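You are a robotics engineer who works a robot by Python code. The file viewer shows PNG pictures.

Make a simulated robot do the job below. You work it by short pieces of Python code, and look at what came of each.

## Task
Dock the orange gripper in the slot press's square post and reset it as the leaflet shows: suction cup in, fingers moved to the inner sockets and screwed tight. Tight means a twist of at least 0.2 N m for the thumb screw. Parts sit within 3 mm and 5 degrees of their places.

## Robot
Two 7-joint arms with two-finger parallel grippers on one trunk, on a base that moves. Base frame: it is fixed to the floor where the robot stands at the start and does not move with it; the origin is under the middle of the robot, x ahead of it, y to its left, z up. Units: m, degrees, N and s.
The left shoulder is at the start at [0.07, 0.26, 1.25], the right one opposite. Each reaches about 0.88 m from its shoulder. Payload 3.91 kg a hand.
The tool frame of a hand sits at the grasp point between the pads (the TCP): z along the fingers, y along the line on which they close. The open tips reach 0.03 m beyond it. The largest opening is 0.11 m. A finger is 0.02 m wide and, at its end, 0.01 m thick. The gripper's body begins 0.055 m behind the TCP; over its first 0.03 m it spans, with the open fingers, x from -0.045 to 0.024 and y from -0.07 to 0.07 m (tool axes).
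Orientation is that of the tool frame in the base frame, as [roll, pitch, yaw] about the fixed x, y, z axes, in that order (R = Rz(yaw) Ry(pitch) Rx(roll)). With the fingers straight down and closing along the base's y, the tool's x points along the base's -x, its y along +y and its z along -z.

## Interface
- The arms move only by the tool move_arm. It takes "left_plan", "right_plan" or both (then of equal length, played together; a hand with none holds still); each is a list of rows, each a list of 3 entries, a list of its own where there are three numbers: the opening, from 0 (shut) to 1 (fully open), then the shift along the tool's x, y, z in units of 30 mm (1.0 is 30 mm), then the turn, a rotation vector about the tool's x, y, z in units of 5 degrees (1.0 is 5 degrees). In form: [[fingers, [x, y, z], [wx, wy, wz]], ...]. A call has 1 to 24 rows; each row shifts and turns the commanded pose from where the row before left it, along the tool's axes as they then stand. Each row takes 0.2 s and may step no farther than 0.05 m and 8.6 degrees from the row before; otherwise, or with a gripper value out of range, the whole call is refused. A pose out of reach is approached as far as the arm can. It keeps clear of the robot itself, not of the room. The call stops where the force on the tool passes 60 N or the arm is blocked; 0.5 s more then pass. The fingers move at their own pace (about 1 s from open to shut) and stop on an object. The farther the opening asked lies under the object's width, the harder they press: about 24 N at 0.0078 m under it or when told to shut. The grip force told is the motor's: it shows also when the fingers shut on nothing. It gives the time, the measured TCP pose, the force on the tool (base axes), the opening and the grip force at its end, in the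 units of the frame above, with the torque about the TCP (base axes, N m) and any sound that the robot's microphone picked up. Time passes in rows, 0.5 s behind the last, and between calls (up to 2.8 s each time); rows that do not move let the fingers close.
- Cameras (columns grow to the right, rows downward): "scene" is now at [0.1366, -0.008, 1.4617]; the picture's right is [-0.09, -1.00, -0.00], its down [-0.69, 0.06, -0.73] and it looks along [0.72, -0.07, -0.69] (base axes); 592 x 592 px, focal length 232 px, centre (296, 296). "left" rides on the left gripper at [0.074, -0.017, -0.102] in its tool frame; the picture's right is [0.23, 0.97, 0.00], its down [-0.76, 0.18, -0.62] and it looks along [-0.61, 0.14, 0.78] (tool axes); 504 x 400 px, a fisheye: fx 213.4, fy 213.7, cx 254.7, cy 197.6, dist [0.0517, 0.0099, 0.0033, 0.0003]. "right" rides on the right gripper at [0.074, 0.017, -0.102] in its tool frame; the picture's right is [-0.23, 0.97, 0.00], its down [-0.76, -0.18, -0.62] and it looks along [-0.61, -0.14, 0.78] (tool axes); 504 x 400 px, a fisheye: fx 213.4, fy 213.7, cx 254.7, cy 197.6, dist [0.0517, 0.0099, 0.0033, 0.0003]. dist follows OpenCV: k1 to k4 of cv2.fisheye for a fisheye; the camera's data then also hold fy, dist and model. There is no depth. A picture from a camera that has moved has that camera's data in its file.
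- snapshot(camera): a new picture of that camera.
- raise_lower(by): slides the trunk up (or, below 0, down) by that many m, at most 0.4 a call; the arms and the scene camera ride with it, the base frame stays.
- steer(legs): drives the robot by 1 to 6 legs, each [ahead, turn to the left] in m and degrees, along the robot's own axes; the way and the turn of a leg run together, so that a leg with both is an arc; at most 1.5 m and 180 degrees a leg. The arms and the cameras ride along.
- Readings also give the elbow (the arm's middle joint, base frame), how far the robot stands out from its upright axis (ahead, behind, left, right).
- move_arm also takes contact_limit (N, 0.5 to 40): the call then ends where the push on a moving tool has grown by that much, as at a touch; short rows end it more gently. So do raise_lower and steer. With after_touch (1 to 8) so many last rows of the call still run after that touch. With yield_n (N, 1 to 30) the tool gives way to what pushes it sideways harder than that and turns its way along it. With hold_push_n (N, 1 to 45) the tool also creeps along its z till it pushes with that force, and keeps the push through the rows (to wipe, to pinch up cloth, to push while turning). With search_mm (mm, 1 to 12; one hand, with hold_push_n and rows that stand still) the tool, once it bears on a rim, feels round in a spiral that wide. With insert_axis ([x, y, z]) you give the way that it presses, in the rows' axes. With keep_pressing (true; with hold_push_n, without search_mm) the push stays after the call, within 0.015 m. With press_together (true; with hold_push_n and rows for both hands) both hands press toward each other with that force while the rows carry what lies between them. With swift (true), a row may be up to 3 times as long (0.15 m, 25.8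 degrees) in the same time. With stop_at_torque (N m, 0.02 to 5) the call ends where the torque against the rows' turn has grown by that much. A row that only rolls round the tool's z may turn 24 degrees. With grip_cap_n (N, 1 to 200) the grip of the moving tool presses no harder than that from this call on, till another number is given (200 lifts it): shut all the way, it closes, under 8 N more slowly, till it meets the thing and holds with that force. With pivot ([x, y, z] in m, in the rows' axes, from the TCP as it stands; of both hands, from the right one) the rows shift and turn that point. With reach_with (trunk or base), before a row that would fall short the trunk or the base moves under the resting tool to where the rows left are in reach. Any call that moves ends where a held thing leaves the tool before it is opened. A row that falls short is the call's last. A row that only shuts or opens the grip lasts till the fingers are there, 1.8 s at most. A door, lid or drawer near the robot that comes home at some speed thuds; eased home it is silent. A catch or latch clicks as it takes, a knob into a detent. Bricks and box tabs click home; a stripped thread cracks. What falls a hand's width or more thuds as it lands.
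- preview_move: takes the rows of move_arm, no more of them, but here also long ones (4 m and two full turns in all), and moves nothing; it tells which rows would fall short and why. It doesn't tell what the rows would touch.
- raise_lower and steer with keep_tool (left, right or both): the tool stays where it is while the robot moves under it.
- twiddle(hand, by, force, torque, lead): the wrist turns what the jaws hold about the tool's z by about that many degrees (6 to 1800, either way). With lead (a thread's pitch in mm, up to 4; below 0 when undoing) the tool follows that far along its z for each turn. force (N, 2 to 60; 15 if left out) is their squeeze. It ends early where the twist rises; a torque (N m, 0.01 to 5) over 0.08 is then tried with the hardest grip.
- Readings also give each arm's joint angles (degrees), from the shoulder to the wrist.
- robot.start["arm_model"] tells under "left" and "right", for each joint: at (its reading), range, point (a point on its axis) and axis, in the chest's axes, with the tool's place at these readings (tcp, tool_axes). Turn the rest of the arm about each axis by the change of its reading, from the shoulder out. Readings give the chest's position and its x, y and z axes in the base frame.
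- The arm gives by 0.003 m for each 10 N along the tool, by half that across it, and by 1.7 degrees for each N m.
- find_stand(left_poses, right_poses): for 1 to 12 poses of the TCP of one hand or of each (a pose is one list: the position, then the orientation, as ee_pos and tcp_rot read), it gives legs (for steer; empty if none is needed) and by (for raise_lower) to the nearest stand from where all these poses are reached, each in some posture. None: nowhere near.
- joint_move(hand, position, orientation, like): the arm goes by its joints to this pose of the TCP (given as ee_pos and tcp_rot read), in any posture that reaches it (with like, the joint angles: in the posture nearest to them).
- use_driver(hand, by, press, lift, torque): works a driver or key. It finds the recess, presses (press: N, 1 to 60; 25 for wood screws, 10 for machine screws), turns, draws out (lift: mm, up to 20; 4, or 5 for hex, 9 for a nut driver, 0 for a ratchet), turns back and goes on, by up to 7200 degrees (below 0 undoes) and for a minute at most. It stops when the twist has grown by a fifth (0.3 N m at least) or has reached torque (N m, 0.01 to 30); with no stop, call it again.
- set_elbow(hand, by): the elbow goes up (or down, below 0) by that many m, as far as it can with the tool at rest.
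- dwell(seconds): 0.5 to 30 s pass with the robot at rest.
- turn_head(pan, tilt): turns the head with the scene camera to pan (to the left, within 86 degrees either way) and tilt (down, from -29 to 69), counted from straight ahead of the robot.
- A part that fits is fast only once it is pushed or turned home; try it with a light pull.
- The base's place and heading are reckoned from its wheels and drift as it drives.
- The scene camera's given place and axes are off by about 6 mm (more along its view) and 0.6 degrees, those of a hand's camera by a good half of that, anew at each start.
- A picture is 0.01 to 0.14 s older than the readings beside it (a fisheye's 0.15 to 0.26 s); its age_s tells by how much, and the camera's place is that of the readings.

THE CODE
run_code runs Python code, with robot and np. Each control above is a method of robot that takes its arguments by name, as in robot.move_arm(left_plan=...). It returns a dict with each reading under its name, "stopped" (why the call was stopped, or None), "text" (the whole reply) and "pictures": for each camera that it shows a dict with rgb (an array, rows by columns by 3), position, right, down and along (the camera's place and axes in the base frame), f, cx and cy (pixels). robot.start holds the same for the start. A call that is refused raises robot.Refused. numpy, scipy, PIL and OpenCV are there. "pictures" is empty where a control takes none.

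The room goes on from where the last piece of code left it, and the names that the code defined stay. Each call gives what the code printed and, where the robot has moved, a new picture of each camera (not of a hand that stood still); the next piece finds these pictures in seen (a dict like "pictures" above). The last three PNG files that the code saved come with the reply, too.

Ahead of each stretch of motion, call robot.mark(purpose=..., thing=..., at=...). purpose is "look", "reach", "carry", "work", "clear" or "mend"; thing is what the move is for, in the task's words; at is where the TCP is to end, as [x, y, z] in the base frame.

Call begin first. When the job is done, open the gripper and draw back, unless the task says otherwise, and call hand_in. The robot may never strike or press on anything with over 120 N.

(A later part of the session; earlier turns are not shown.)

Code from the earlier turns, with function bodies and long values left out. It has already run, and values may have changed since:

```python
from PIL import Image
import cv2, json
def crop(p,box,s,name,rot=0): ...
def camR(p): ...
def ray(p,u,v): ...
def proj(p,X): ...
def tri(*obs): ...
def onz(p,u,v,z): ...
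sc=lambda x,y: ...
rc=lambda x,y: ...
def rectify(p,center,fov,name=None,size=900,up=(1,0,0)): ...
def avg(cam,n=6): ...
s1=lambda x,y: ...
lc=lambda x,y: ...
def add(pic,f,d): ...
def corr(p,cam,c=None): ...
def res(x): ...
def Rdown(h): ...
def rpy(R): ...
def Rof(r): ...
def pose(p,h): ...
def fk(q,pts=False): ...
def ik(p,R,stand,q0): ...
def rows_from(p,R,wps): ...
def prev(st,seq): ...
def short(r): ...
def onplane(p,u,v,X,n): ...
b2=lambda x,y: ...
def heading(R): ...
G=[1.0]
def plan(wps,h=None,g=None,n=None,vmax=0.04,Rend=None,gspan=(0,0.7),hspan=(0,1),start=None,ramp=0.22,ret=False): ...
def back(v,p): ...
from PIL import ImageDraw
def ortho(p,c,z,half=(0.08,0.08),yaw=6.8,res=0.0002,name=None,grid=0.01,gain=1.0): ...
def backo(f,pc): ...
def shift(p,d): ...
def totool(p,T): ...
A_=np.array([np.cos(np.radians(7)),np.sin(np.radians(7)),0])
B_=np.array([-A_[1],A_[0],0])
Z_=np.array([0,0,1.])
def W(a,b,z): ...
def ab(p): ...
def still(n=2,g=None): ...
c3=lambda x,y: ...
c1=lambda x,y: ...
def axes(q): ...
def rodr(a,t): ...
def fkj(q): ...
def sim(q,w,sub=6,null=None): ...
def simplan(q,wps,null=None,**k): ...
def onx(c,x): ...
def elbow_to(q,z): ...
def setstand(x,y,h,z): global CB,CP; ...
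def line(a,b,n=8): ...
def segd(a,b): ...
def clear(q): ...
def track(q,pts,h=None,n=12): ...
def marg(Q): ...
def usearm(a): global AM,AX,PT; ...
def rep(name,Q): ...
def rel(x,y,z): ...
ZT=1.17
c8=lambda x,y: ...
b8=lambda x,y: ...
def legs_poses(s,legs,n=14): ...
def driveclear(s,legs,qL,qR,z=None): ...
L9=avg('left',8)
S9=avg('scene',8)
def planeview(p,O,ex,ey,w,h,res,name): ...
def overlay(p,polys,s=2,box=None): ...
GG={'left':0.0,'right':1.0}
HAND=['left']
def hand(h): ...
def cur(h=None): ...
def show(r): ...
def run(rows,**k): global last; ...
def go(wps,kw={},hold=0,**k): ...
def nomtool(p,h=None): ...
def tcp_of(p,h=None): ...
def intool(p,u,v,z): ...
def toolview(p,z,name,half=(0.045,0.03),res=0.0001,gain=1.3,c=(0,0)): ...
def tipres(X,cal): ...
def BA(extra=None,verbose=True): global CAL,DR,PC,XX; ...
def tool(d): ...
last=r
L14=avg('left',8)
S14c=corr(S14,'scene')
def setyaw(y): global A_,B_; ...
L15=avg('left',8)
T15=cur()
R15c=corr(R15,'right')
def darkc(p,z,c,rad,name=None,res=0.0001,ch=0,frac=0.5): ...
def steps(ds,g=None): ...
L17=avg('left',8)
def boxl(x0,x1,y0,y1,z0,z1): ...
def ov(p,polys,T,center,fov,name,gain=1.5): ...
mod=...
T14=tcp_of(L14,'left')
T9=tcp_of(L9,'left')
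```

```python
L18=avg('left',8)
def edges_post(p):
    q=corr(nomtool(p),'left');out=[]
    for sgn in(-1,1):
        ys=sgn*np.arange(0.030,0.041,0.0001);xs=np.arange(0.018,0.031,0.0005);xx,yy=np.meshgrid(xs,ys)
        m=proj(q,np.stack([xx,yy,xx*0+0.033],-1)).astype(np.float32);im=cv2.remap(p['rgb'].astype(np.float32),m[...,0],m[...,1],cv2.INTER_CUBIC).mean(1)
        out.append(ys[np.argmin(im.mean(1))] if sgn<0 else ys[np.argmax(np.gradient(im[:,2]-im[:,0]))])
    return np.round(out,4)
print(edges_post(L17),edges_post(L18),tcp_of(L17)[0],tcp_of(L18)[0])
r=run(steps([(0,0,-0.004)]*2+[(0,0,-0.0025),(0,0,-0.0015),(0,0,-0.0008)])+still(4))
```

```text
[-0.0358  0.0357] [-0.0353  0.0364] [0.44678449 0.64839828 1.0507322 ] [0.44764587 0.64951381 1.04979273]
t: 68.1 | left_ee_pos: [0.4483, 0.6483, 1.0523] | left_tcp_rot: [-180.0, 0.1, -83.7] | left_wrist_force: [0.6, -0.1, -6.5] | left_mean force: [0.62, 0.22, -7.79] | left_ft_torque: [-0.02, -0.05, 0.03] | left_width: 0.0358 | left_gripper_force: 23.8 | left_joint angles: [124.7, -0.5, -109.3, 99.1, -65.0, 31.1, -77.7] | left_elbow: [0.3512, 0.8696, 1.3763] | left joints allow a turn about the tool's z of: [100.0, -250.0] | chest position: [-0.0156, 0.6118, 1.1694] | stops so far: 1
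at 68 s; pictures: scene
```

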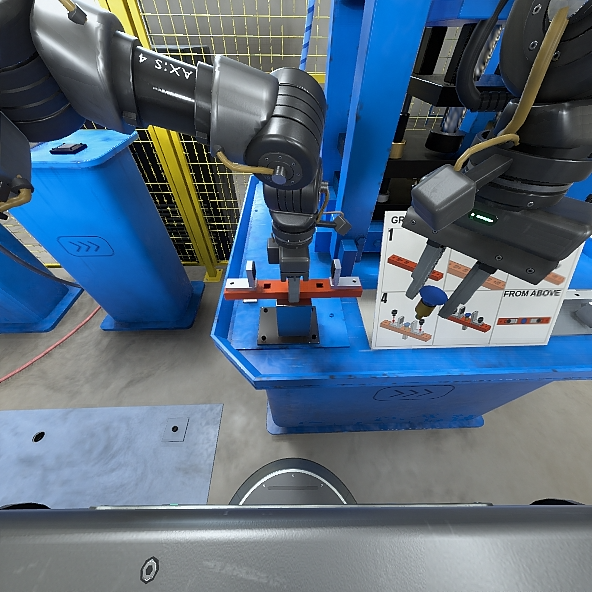

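```python
robot.mark(purpose="clear",thing="orange gripper",at=[0.447,0.649,1.05])
r=run(steps([(0,0,0.003),(0,0,0.003)])+still(2))
La=avg('left',8)
r=run(still(1,0.45)+still(2,0.45))
Lb=avg('left',8)
for p in(L15,L17,L18,La,Lb):
    a=darkc(p,0.0128,(0,0),0.008);b=darkc(p,0.0128,(0.0525,0),0.012);print(a,b,(b[0]-a[0])[0].round(5),edges_post(p))
_=toolview(La,0.033,'a.png',half=(0.045,0.065),res=0.000125);_=toolview(Lb,0.033,'b.png',half=(0.045,0.065),res=0.000125)
```

```text
t: 69.0 | left_ee_pos: [0.4478, 0.6495, 1.0504] | left_tcp_rot: [-179.9, 0.1, -83.7] | left_wrist_force: [2.3, 0.8, 3.4] | left_mean force: [1.72, 0.89, 4.01] | left_ft_torque: [0.27, 0.16, -0.04] | left_width: 0.0358 | left_gripper_force: 23.9 | left_joint angles: [124.5, -0.6, -109.5, 98.9, -64.9, 30.9, -77.9] | left_elbow: [0.3488, 0.8682, 1.3752] | left joints allow a turn about the tool's z of: [100.0, -250.0] | chest position: [-0.0162, 0.6112, 1.1697] | stops so far: 1
t: 71.1 | left_ee_pos: [0.4483, 0.6492, 1.0505] | left_tcp_rot: [179.9, 0.1, -83.7] | left_wrist_force: [0.4, -0.4, 1.1] | left_mean force: [0.05, 0.07, -1.77] | left_ft_torque: [-0.01, -0.02, 0.0] | left_width: 0.0497 | left_gripper_force: 0.0 | left_joint angles: [124.4, -0.6, -109.5, 98.7, -65.0, 31.1, -78.0] | left_elbow: [0.3488, 0.8682, 1.3752] | left joints allow a turn about the tool's z of: [100.0, -250.0] | chest position: [-0.0161, 0.611, 1.1696] | stops so far: 1
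(array([-3.10e-04, -5.00e-05,  1.28e-02]), array([0.0084, 0.008 ])) (array([ 0.05236, -0.00055,  0.0128 ]), array([0.0134, 0.0134])) 0.05267 [-0.03    0.0349]
(array([-2.40e-04, -3.00e-05,  1.28e-02]), array([0.0084, 0.0082])) (array([ 0.05215, -0.0007 ,  0.0128 ]), array([0.0136, 0.0135])) 0.05239 [-0.0358  0.0357]
(array([-0.00034, -0.00013,  0.0128 ]), array([0.0083, 0.008 ])) (array([ 0.05215, -0.00066,  0.0128 ]), array([0.0135, 0.0135])) 0.05249 [-0.0353  0.0364]
(array([-0.00036, -0.00012,  0.0128 ]), array([0.0085, 0.008 ])) (array([ 0.05208, -0.0007 ,  0.0128 ]), array([0.0136, 0.0135])) 0.05244 [-0.0354  0.036 ]
(array([-0.00016, -0.00017,  0.0128 ]), array([0.0086, 0.0082])) (array([ 0.05205, -0.00069,  0.0128 ]), array([0.0136, 0.0134])) 0.05221 [-0.0351  0.0364]
at 71 s; pictures: scene, left, a.png, b.png
```

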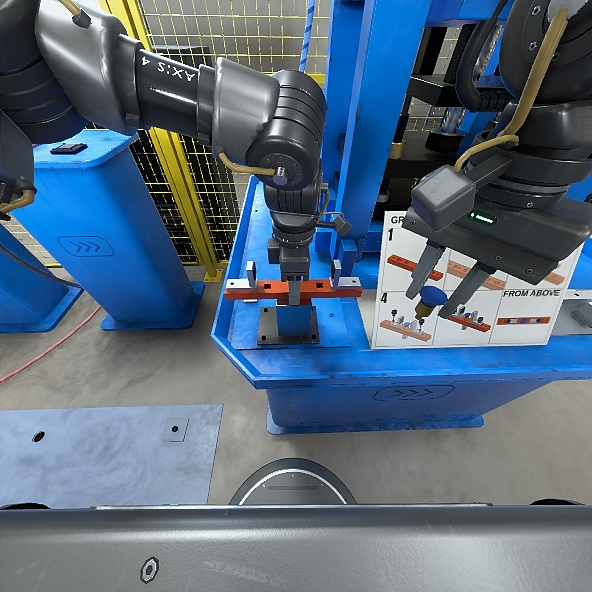

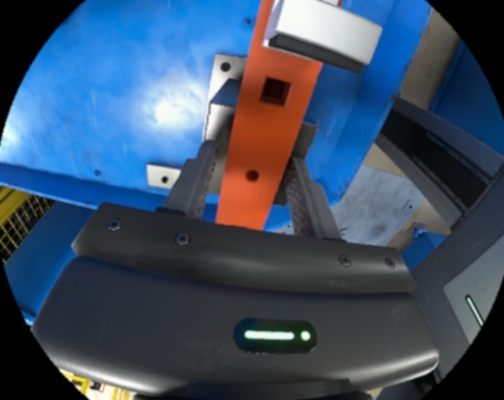

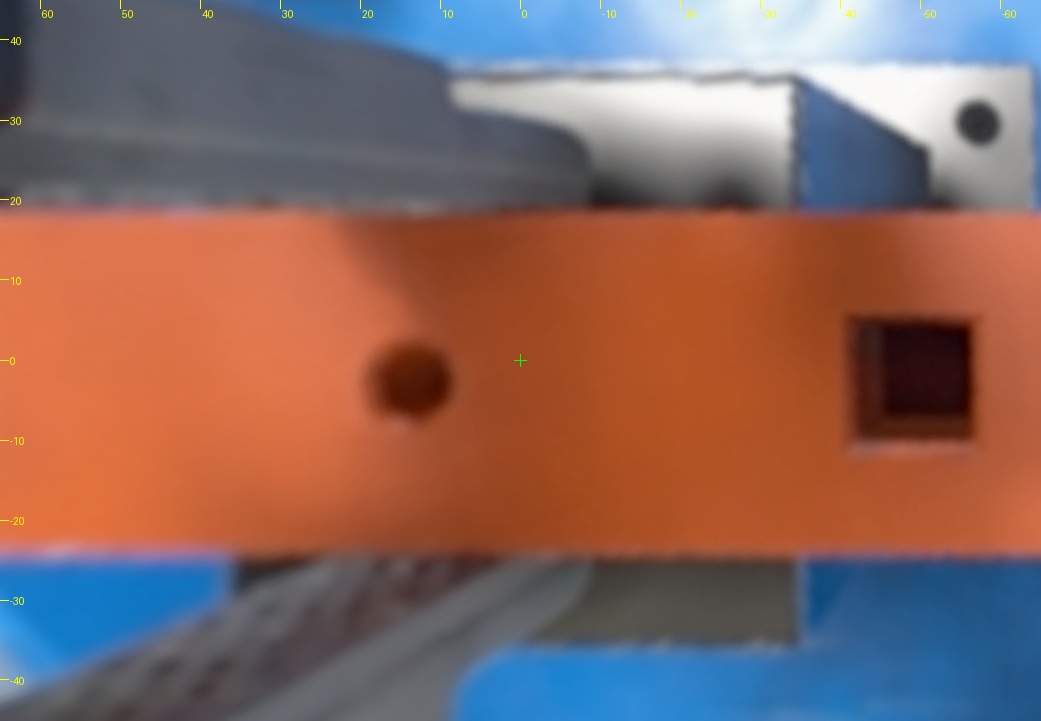

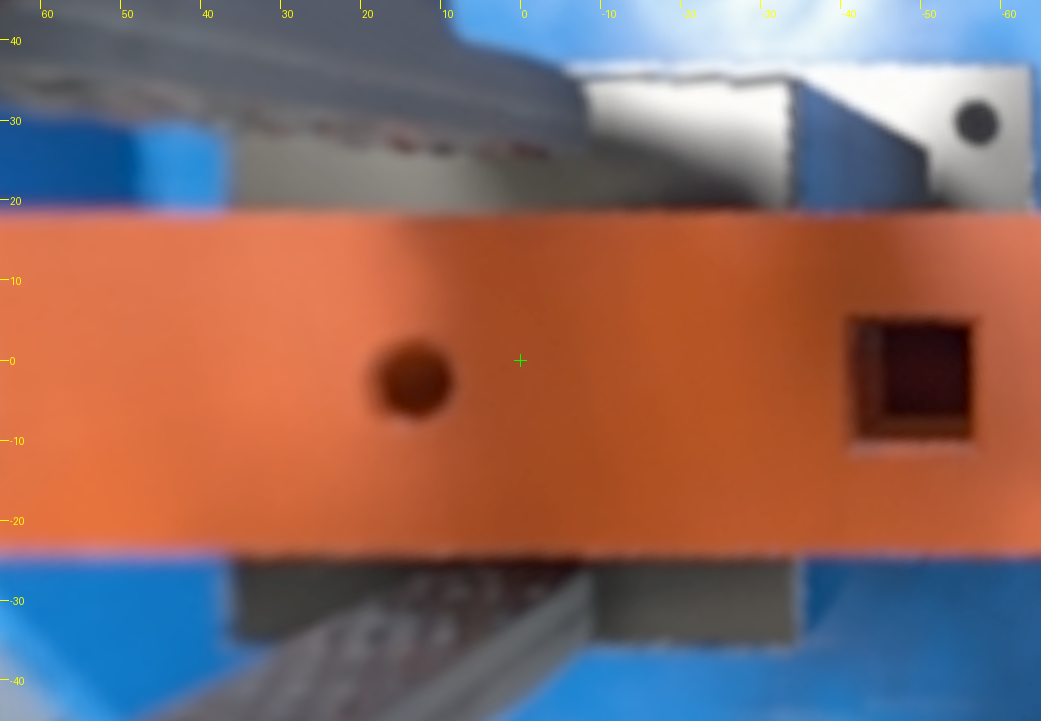

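```python
YB=6.0
hand('left');pL,RL=cur()
C0=np.array([0.4478,0.6492,1.0375])   # bar top centre
def Bp(a,b,z): return C0+a*A_+b*B_+z*Z_
setyaw(YB)
def both(rl,rr,**k):
    global last
    GG[HAND[0]]=G[0]
    n=max(len(rl),len(rr));rl=rl+still(n-len(rl),rl[-1][0]);rr=rr+still(n-len(rr),rr[-1][0])
    t=robot.preview_move(left_plan=rl,right_plan=rr)['text']
    if 'every row is in reach' not in t: print('NOT RUN',t);return None
    r=robot.move_arm(left_plan=rl,right_plan=rr,**k);last=r;GG['left']=rl[-1][0];GG['right']=rr[-1][0];G[0]=GG[HAND[0]]
    print(' | '.join(l for l in r['text'].split('\n') if not l.startswith(('chest axes','head','trunk'))));return r
rl=plan([pL+[0,0,0.05],Bp(-0.005,0.02,0.115),Bp(-0.04,0.26,0.135)],n=12)
hand('right');rr=still(5)+plan([Bp(-0.05,-0.02,0.125),Bp(0,0,0.083)],n=12,h=140)+still(2)
robot.mark(purpose="carry",thing="suction cup",at=[float(v) for v in Bp(0,0,0.045)])
r=both(rl,rr)
R19=avg('right',8);S19=avg('scene',8)
g19=toolview(R19,0.083,'a.png',half=(0.06,0.07),res=0.000125)
crop(S19,(215,220,375,320),7,'b.png')
```

```text
t: 75.7 | left_ee_pos: [0.3797, 0.9036, 1.1675] | left_tcp_rot: [179.9, 0.1, -83.7] | left_wrist_force: [-0.2, 0.0, 0.1] | left_mean force: [-0.14, 0.23, 0.07] | left_ft_torque: [0.03, 0.02, 0.0] | left_width: 0.0497 | left_gripper_force: 0.1 | left_joint angles: [148.0, 34.6, -118.9, 118.9, -74.6, 43.7, -100.2] | left_elbow: [0.2035, 1.084, 1.4383] | right_ee_pos: [0.4489, 0.6513, 1.1207] | right_tcp_rot: [179.9, 0.3, 139.6] | right_wrist_force: [-1.1, 0.3, -0.4] | right_mean force: [0.17, -0.13, -0.4] | right_ft_torque: [0.02, -0.01, 0.0] | right_width: 0.0287 | right_gripper_force: 24.0 | right_joint angles: [136.4, -1.9, -114.8, 95.4, -58.7, 43.5, -125.8] | right_elbow: [0.34, 0.4238, 1.4325] | left joints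 allow a turn about the tool's z of: [70.0, -270.0] | right joints allow a turn about the tool's z of: [300.0, -50.0] | robot x, y, heading: [-0.0117, 0.6088, 4.6] | stands out: [0.522, 0.284, 0.53, 0.324] | chest position: [-0.0166, 0.6121, 1.1679] | stops so far: 1
at 76 s; pictures: scene, right, left, a.png, b.png
```

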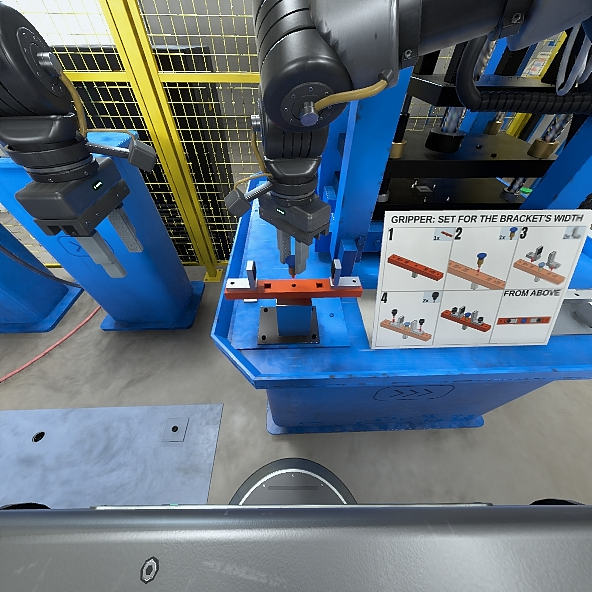

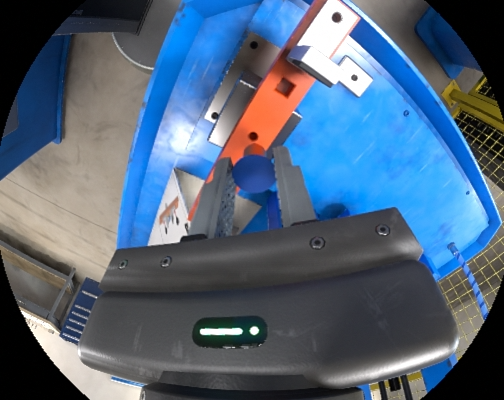

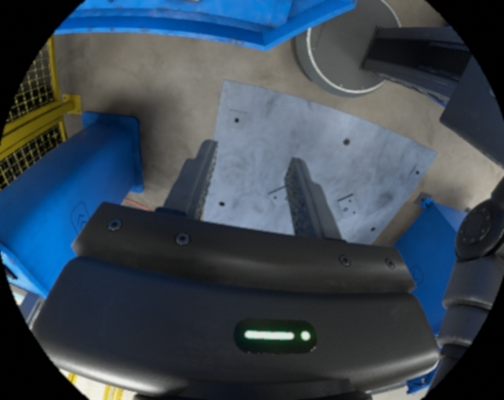

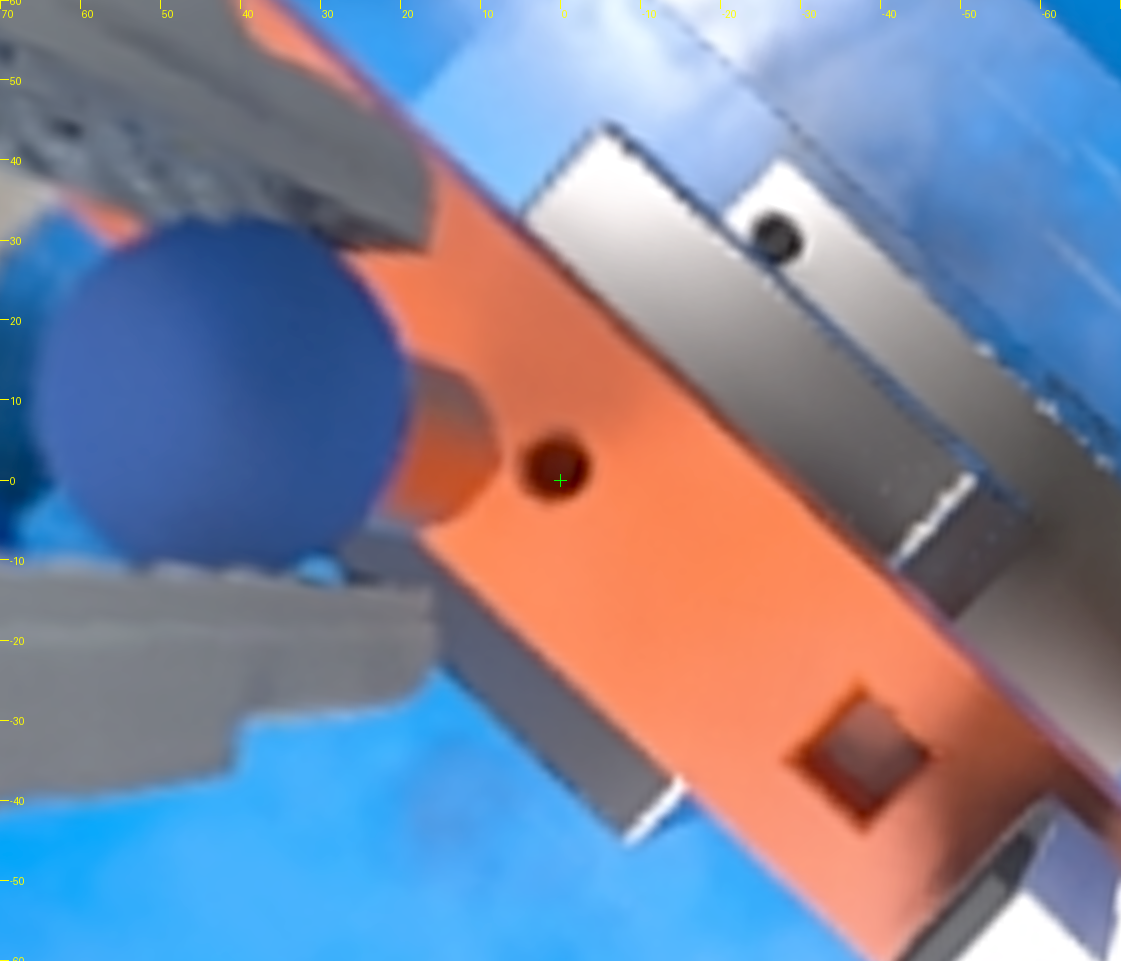

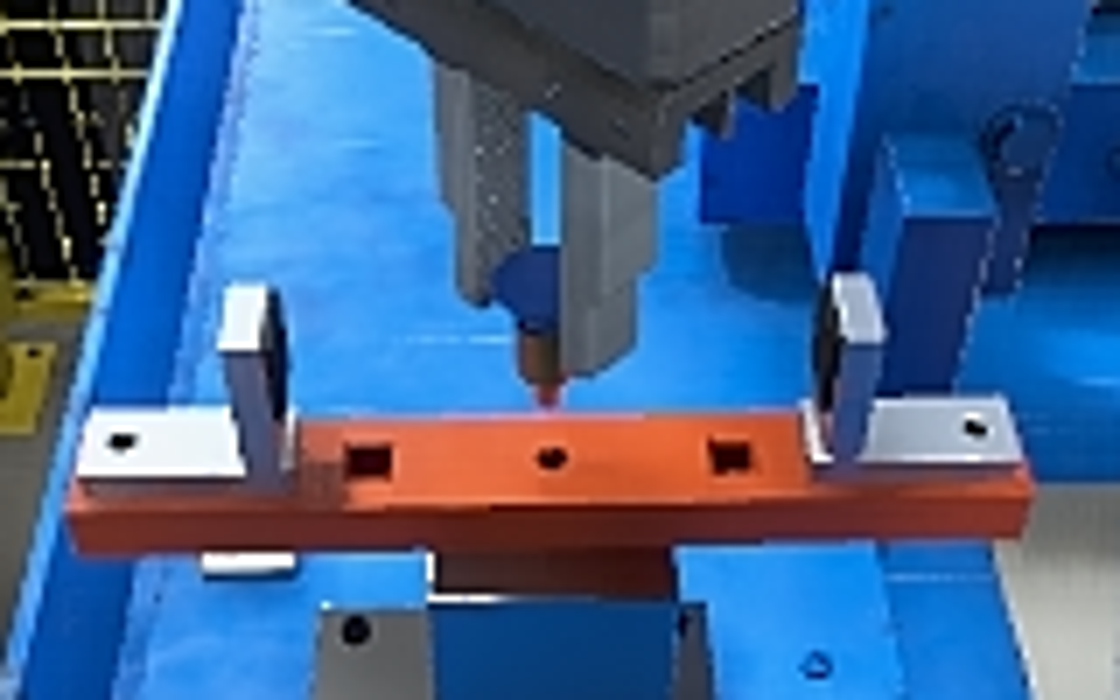

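```python
h_,s_=darkc(R19,0.083,(0,-0.0016),0.0062);print(h_,s_)
robot.mark(purpose="carry",thing="suction cup",at=[float(v) for v in Bp(0,0,0.047)])
r=run(steps([(h_[0]/2,h_[1]/2,0.005)]*2+[(0,0,0.005)]*2+[(0,0,0.003)]*7),contact_limit=6)
R20=avg('right',6);S20=avg('scene',6)
g20=toolview(R20,0.047,'a.png',half=(0.05,0.06),res=0.000125)
crop(S20,(215,220,375,320),7,'b.png')
```

```text
[-0.00058 -0.00168  0.083  ] [0.0085 0.0083]
t: 78.1 | right_ee_pos: [0.4483, 0.6482, 1.0904] | right_tcp_rot: [179.9, 0.2, 139.6] | right_wrist_force: [-0.2, 0.5, -1.9] | right_ft_torque: [0.01, 0.03, 0.0] | right_width: 0.0287 | right_gripper_force: 24.0 | right_joint angles: [133.2, -1.5, -115.0, 98.0, -57.6, 39.1, -123.8] | right_elbow: [0.3549, 0.4201, 1.4162] | right joints allow a turn about the tool's z of: [300.0, -60.0] | chest position: [-0.0167, 0.6121, 1.1678] | stops so far: 1 | stopped in row 9 (right hand): the force on the tool changed by as much as was asked; the commanded pose now lies on the row's line, as far along as the tool got
at 78 s; pictures: scene, right, a.png, b.png
```

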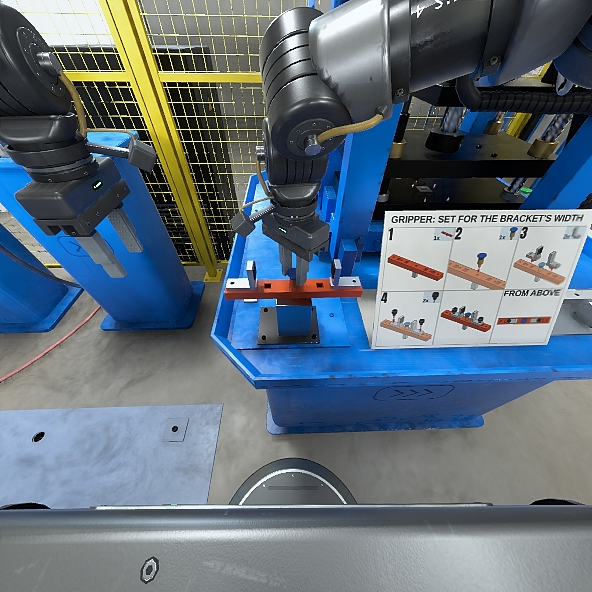

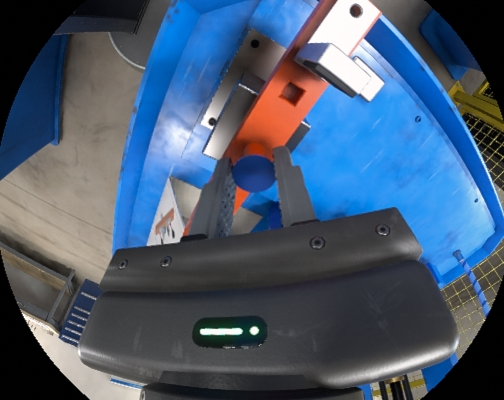

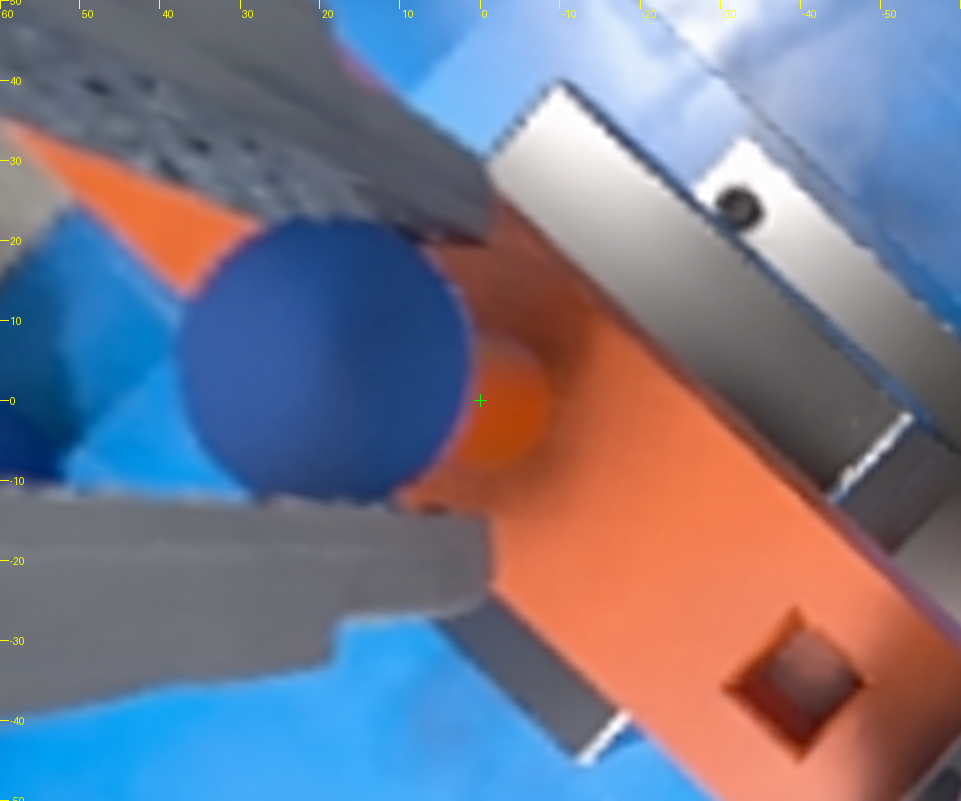

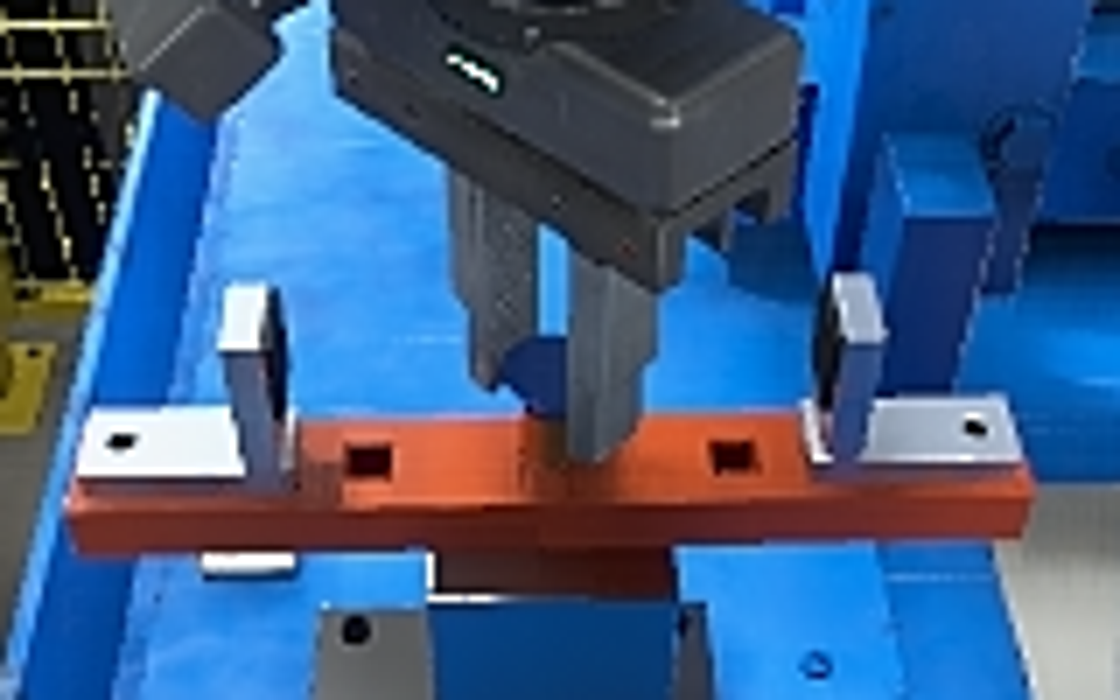

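```python
robot.mark(purpose="work",thing="suction cup",at=[float(v) for v in Bp(0,0,0.047)])
r=run(steps([(0,0,0.002)]*8)+still(3),contact_limit=30)
R21=avg('right',6);S21=avg('scene',6)
g21=toolview(R21,0.047,'a.png',half=(0.05,0.06),res=0.000125)
crop(S21,(215,220,375,320),7,'b.png')
```

```text
t: 80.5 | right_ee_pos: [0.4477, 0.647, 1.0852] | right_tcp_rot: [179.7, 0.4, 139.6] | right_wrist_force: [1.6, -1.1, 21.2] | right_mean force: [1.28, -1.05, 21.81] | right_ft_torque: [-0.14, -0.03, -0.05] | right_width: 0.0287 | right_gripper_force: 24.0 | right_joint angles: [132.6, -1.6, -115.1, 98.3, -57.5, 38.0, -123.4] | right_elbow: [0.3575, 0.4196, 1.4142] | right joints allow a turn about the tool's z of: [300.0, -60.0] | chest position: [-0.0167, 0.6111, 1.1693] | heard: snap | stops so far: 1
at 80 s; pictures: scene, right, a.png, b.png
```

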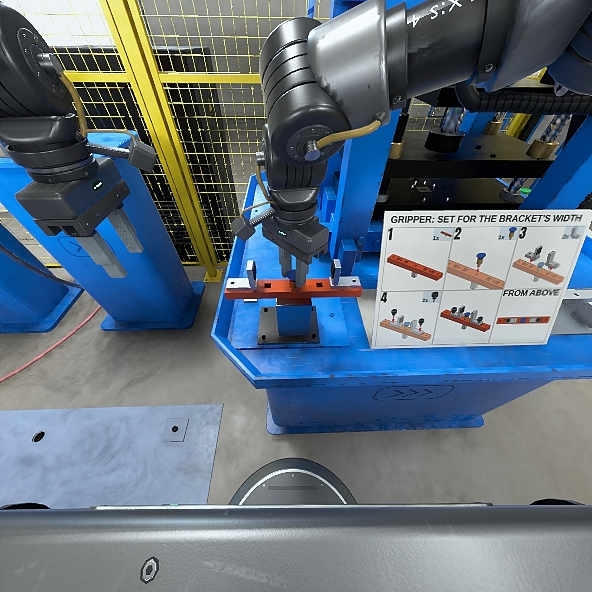

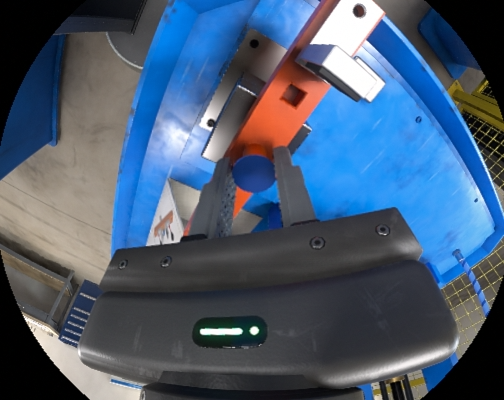

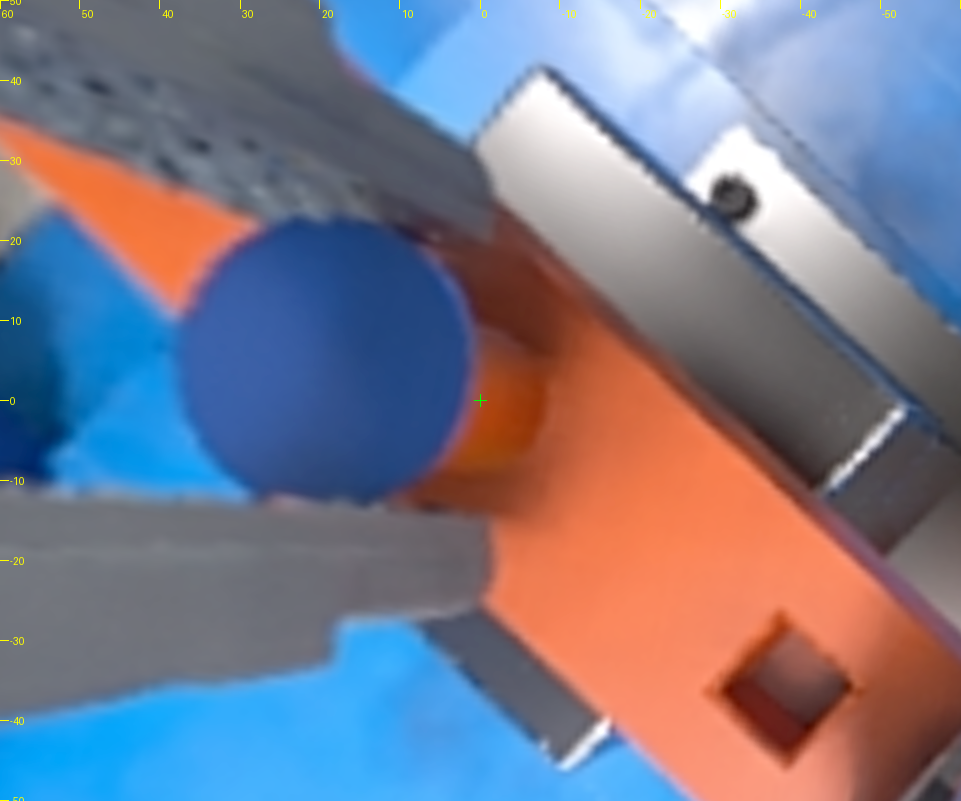

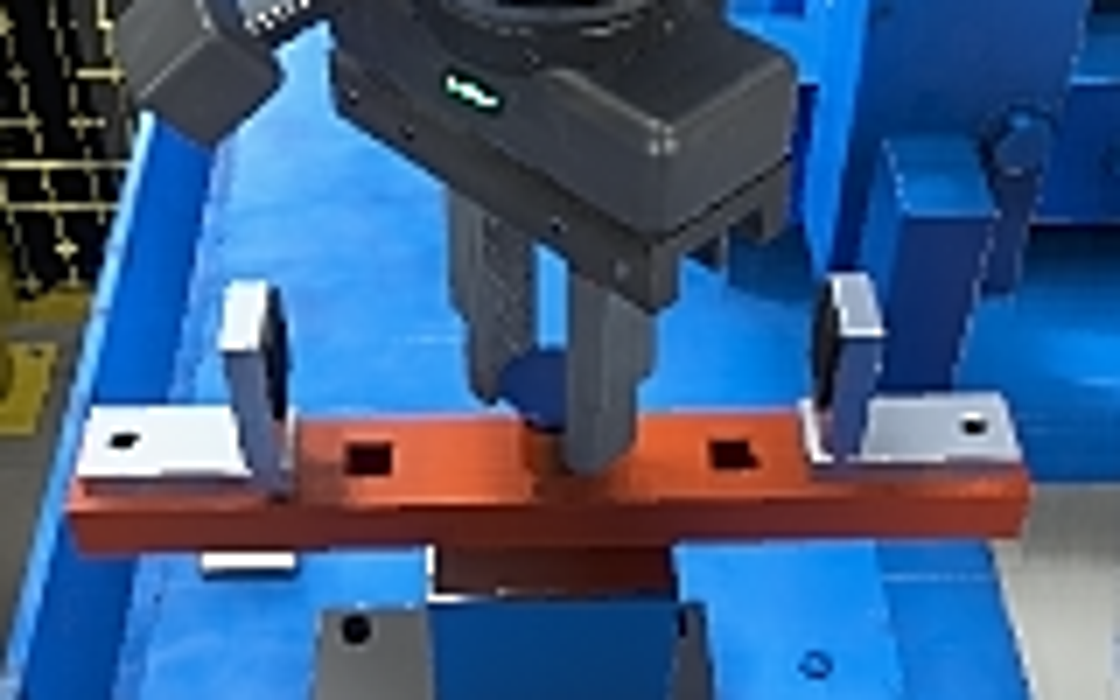

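```python
r=run(steps([(0,0,-0.004)]*2+[(0,0,-0.002),(0,0,-0.0008)])+still(4))
```

```text
t: 82.1 | right_ee_pos: [0.4479, 0.6491, 1.0852] | right_tcp_rot: [-179.9, 0.0, 139.7] | right_wrist_force: [-2.3, 1.9, -2.4] | right_mean force: [-2.01, 1.5, -3.16] | right_ft_torque: [0.06, 0.08, 0.01] | right_width: 0.0287 | right_gripper_force: 23.8 | right_joint angles: [132.6, -1.5, -115.0, 98.2, -57.5, 38.5, -123.7] | right_elbow: [0.3595, 0.4186, 1.4126] | right joints allow a turn about the tool's z of: [300.0, -60.0] | chest position: [-0.0154, 0.6113, 1.1693] | stops so far: 1
at 82 s; pictures: scene
```

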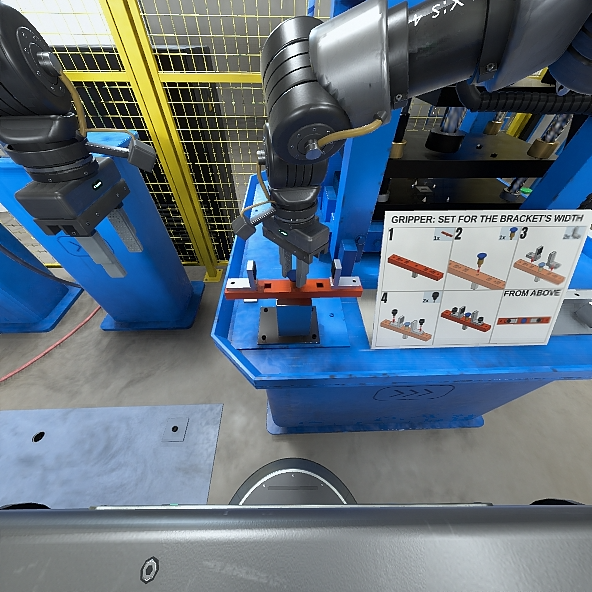

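```python
robot.mark(purpose="reach",thing="right finger",at=[float(v) for v in Bp(0,-0.085,0.037)])
rows=[[0.47,[0,0,0.001/0.03],[0,0,0]]]+still(2,0.47);G[0]=0.47
p,R=cur()
r1,w1=plan([Bp(0,-0.02,0.058)],h=96,n=7,ret=True,start=(p,R),ramp=0.15)
r2=plan([Bp(0,-0.06,0.052),Bp(0,-0.085,0.037)],n=5,start=w1[-1][1:])
rows+=r1+r2+still(2);t=robot.preview_move(right_plan=rows)['text'];print(t)
usearm('right');setstand(-0.016,0.612,4.6,ZT);rep('sim',track(np.array(last['right_joint angles']),[Bp(0,-0.085,0.07)],h=96))
if 'every row' in t: r=run(rows)
R22=avg('right',8);S22=avg('scene',6)
g22=toolview(R22,0.037,'a.png',half=(0.04,0.075),res=0.000125,c=(0.03,0))
crop(S22,(235,220,395,320),7,'b.png')
```

```text
every row is in reach
  sim      clr 0.066 marg [37. 22. 32. 38. 19. 77. 49.] end [ 133.   11. -113.  106.  -65.   37.  -87.] elb [0.36 0.34 1.42] rel [ 0.35 -0.3   0.25] rad 0.467
t: 85.6 | right_ee_pos: [0.4585, 0.5626, 1.0753] | right_tcp_rot: [179.9, -0.1, 96.2] | right_wrist_force: [0.3, 0.2, 0.7] | right_mean force: [0.24, 0.21, 0.3] | right_ft_torque: [0.01, 0.01, 0.0] | right_width: 0.0515 | right_gripper_force: 0.0 | right_joint angles: [128.7, 11.8, -111.8, 107.5, -65.6, 32.0, -86.1] | right_elbow: [0.3811, 0.3356, 1.3945] | right joints allow a turn about the tool's z of: [260.0, -90.0] | chest position: [-0.0154, 0.611, 1.1693] | stops so far: 1
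at 86 s; pictures: scene, right, a.png, b.png
```

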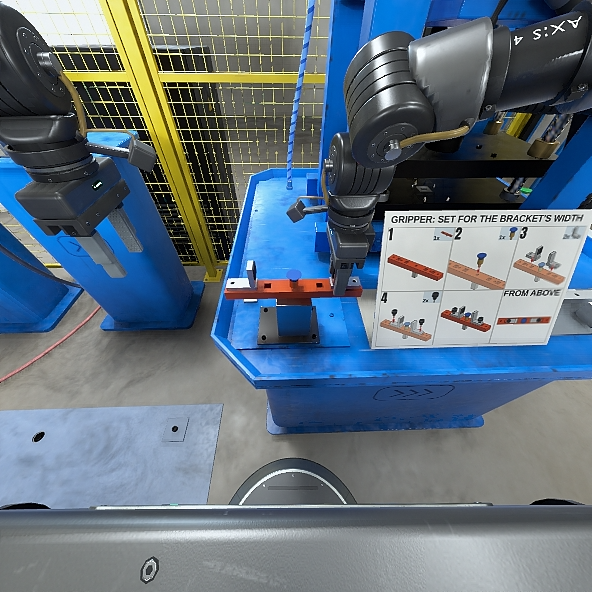

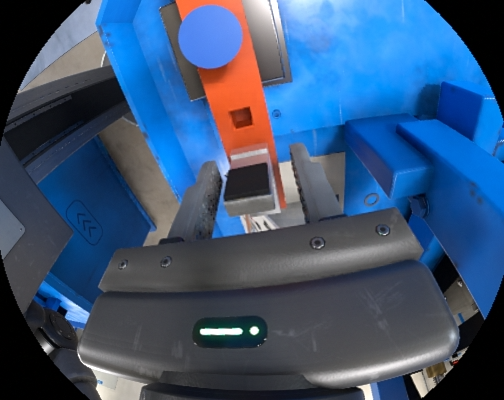

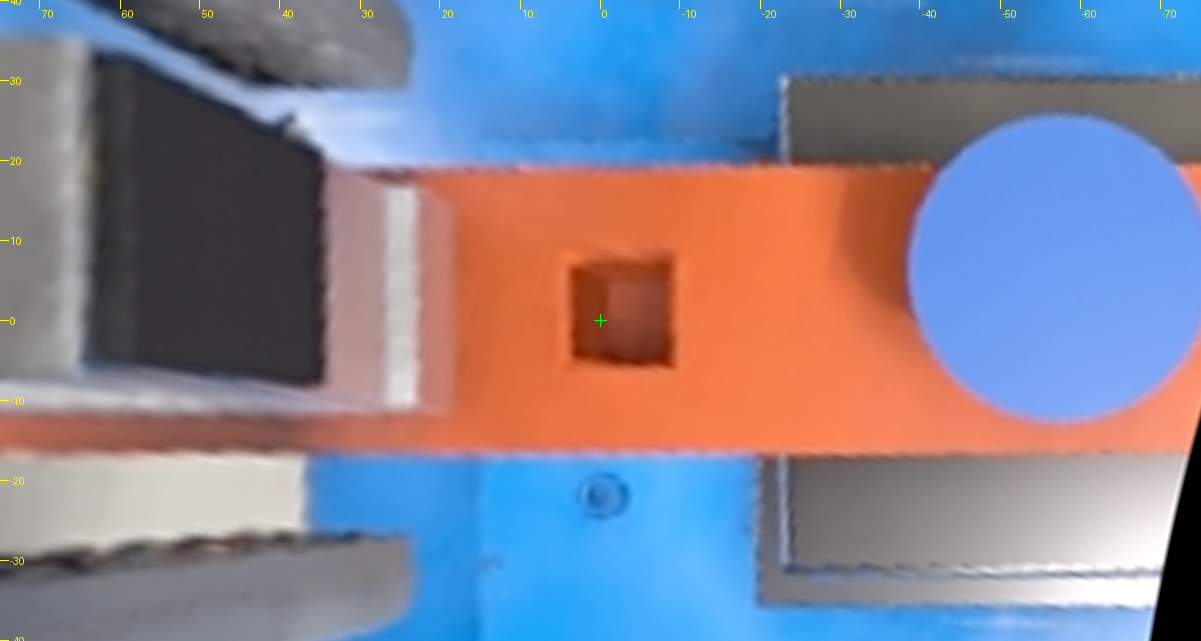

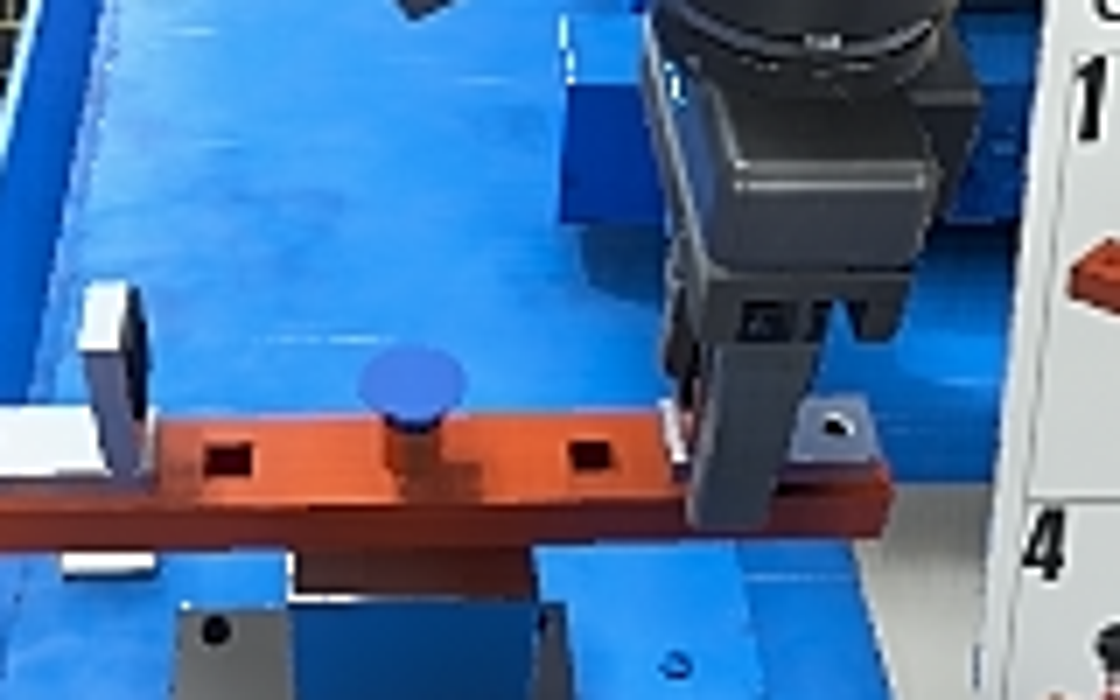

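```python
robot.mark(purpose="reach",thing="right finger",at=[float(v) for v in Bp(0,-0.085,0.036)])
r=run([[0.33,[0,-0.0012/0.03,0.002/0.03],[0,0,0]]]+still(1,0.33)+still(1,0.0))
R23=avg('right',8);T23=cur()
robot.mark(purpose="carry",thing="right finger",at=[float(v) for v in Bp(0,-0.043,0.036)])
r=run(steps([(0,0,-0.003),(0,0,-0.005)]+[(0,0,-0.008)]*2+[(0,0,-0.006),(0,0,-0.002)])+still(2),contact_limit=6)
R24=avg('right',8);S24=avg('scene',8)
g23=toolview(R23,0.036,'a.png',half=(0.03,0.06),res=0.0001,c=(0.02,0))
g24=toolview(R24,0.068,'b.png',half=(0.03,0.06),res=0.0001,c=(0.02,0))
crop(S24,(265,220,385,320),9,'c.png')
```

```text
t: 86.7 | right_ee_pos: [0.4576, 0.5628, 1.0735] | right_tcp_rot: [179.9, 0.0, 96.1] | right_wrist_force: [0.7, 0.4, -0.4] | right_mean force: [0.18, 0.09, -0.07] | right_ft_torque: [0.04, 0.06, 0.0] | right_width: 0.0259 | right_gripper_force: 23.6 | right_joint angles: [129.3, 11.5, -112.7, 107.8, -64.5, 32.3, -85.7] | right_elbow: [0.3799, 0.3357, 1.3975] | right joints allow a turn about the tool's z of: [260.0, -90.0] | chest position: [-0.0155, 0.6128, 1.1679] | stops so far: 1
t: 88.7 | right_ee_pos: [0.4578, 0.5637, 1.1054] | right_tcp_rot: [180.0, 0.0, 96.1] | right_wrist_force: [-0.9, -0.5, -0.8] | right_mean force: [0.04, 0.21, -0.72] | right_ft_torque: [0.03, 0.02, -0.05] | right_width: 0.0259 | right_gripper_force: 23.9 | right_joint angles: [132.4, 11.6, -111.7, 105.8, -66.3, 36.5, -87.6] | right_elbow: [0.3629, 0.3327, 1.4135] | right joints allow a turn about the tool's z of: [260.0, -90.0] | chest position: [-0.0154, 0.6128, 1.1679] | stops so far: 1
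at 89 s; pictures: scene, right, a.png, b.png, c.png
```

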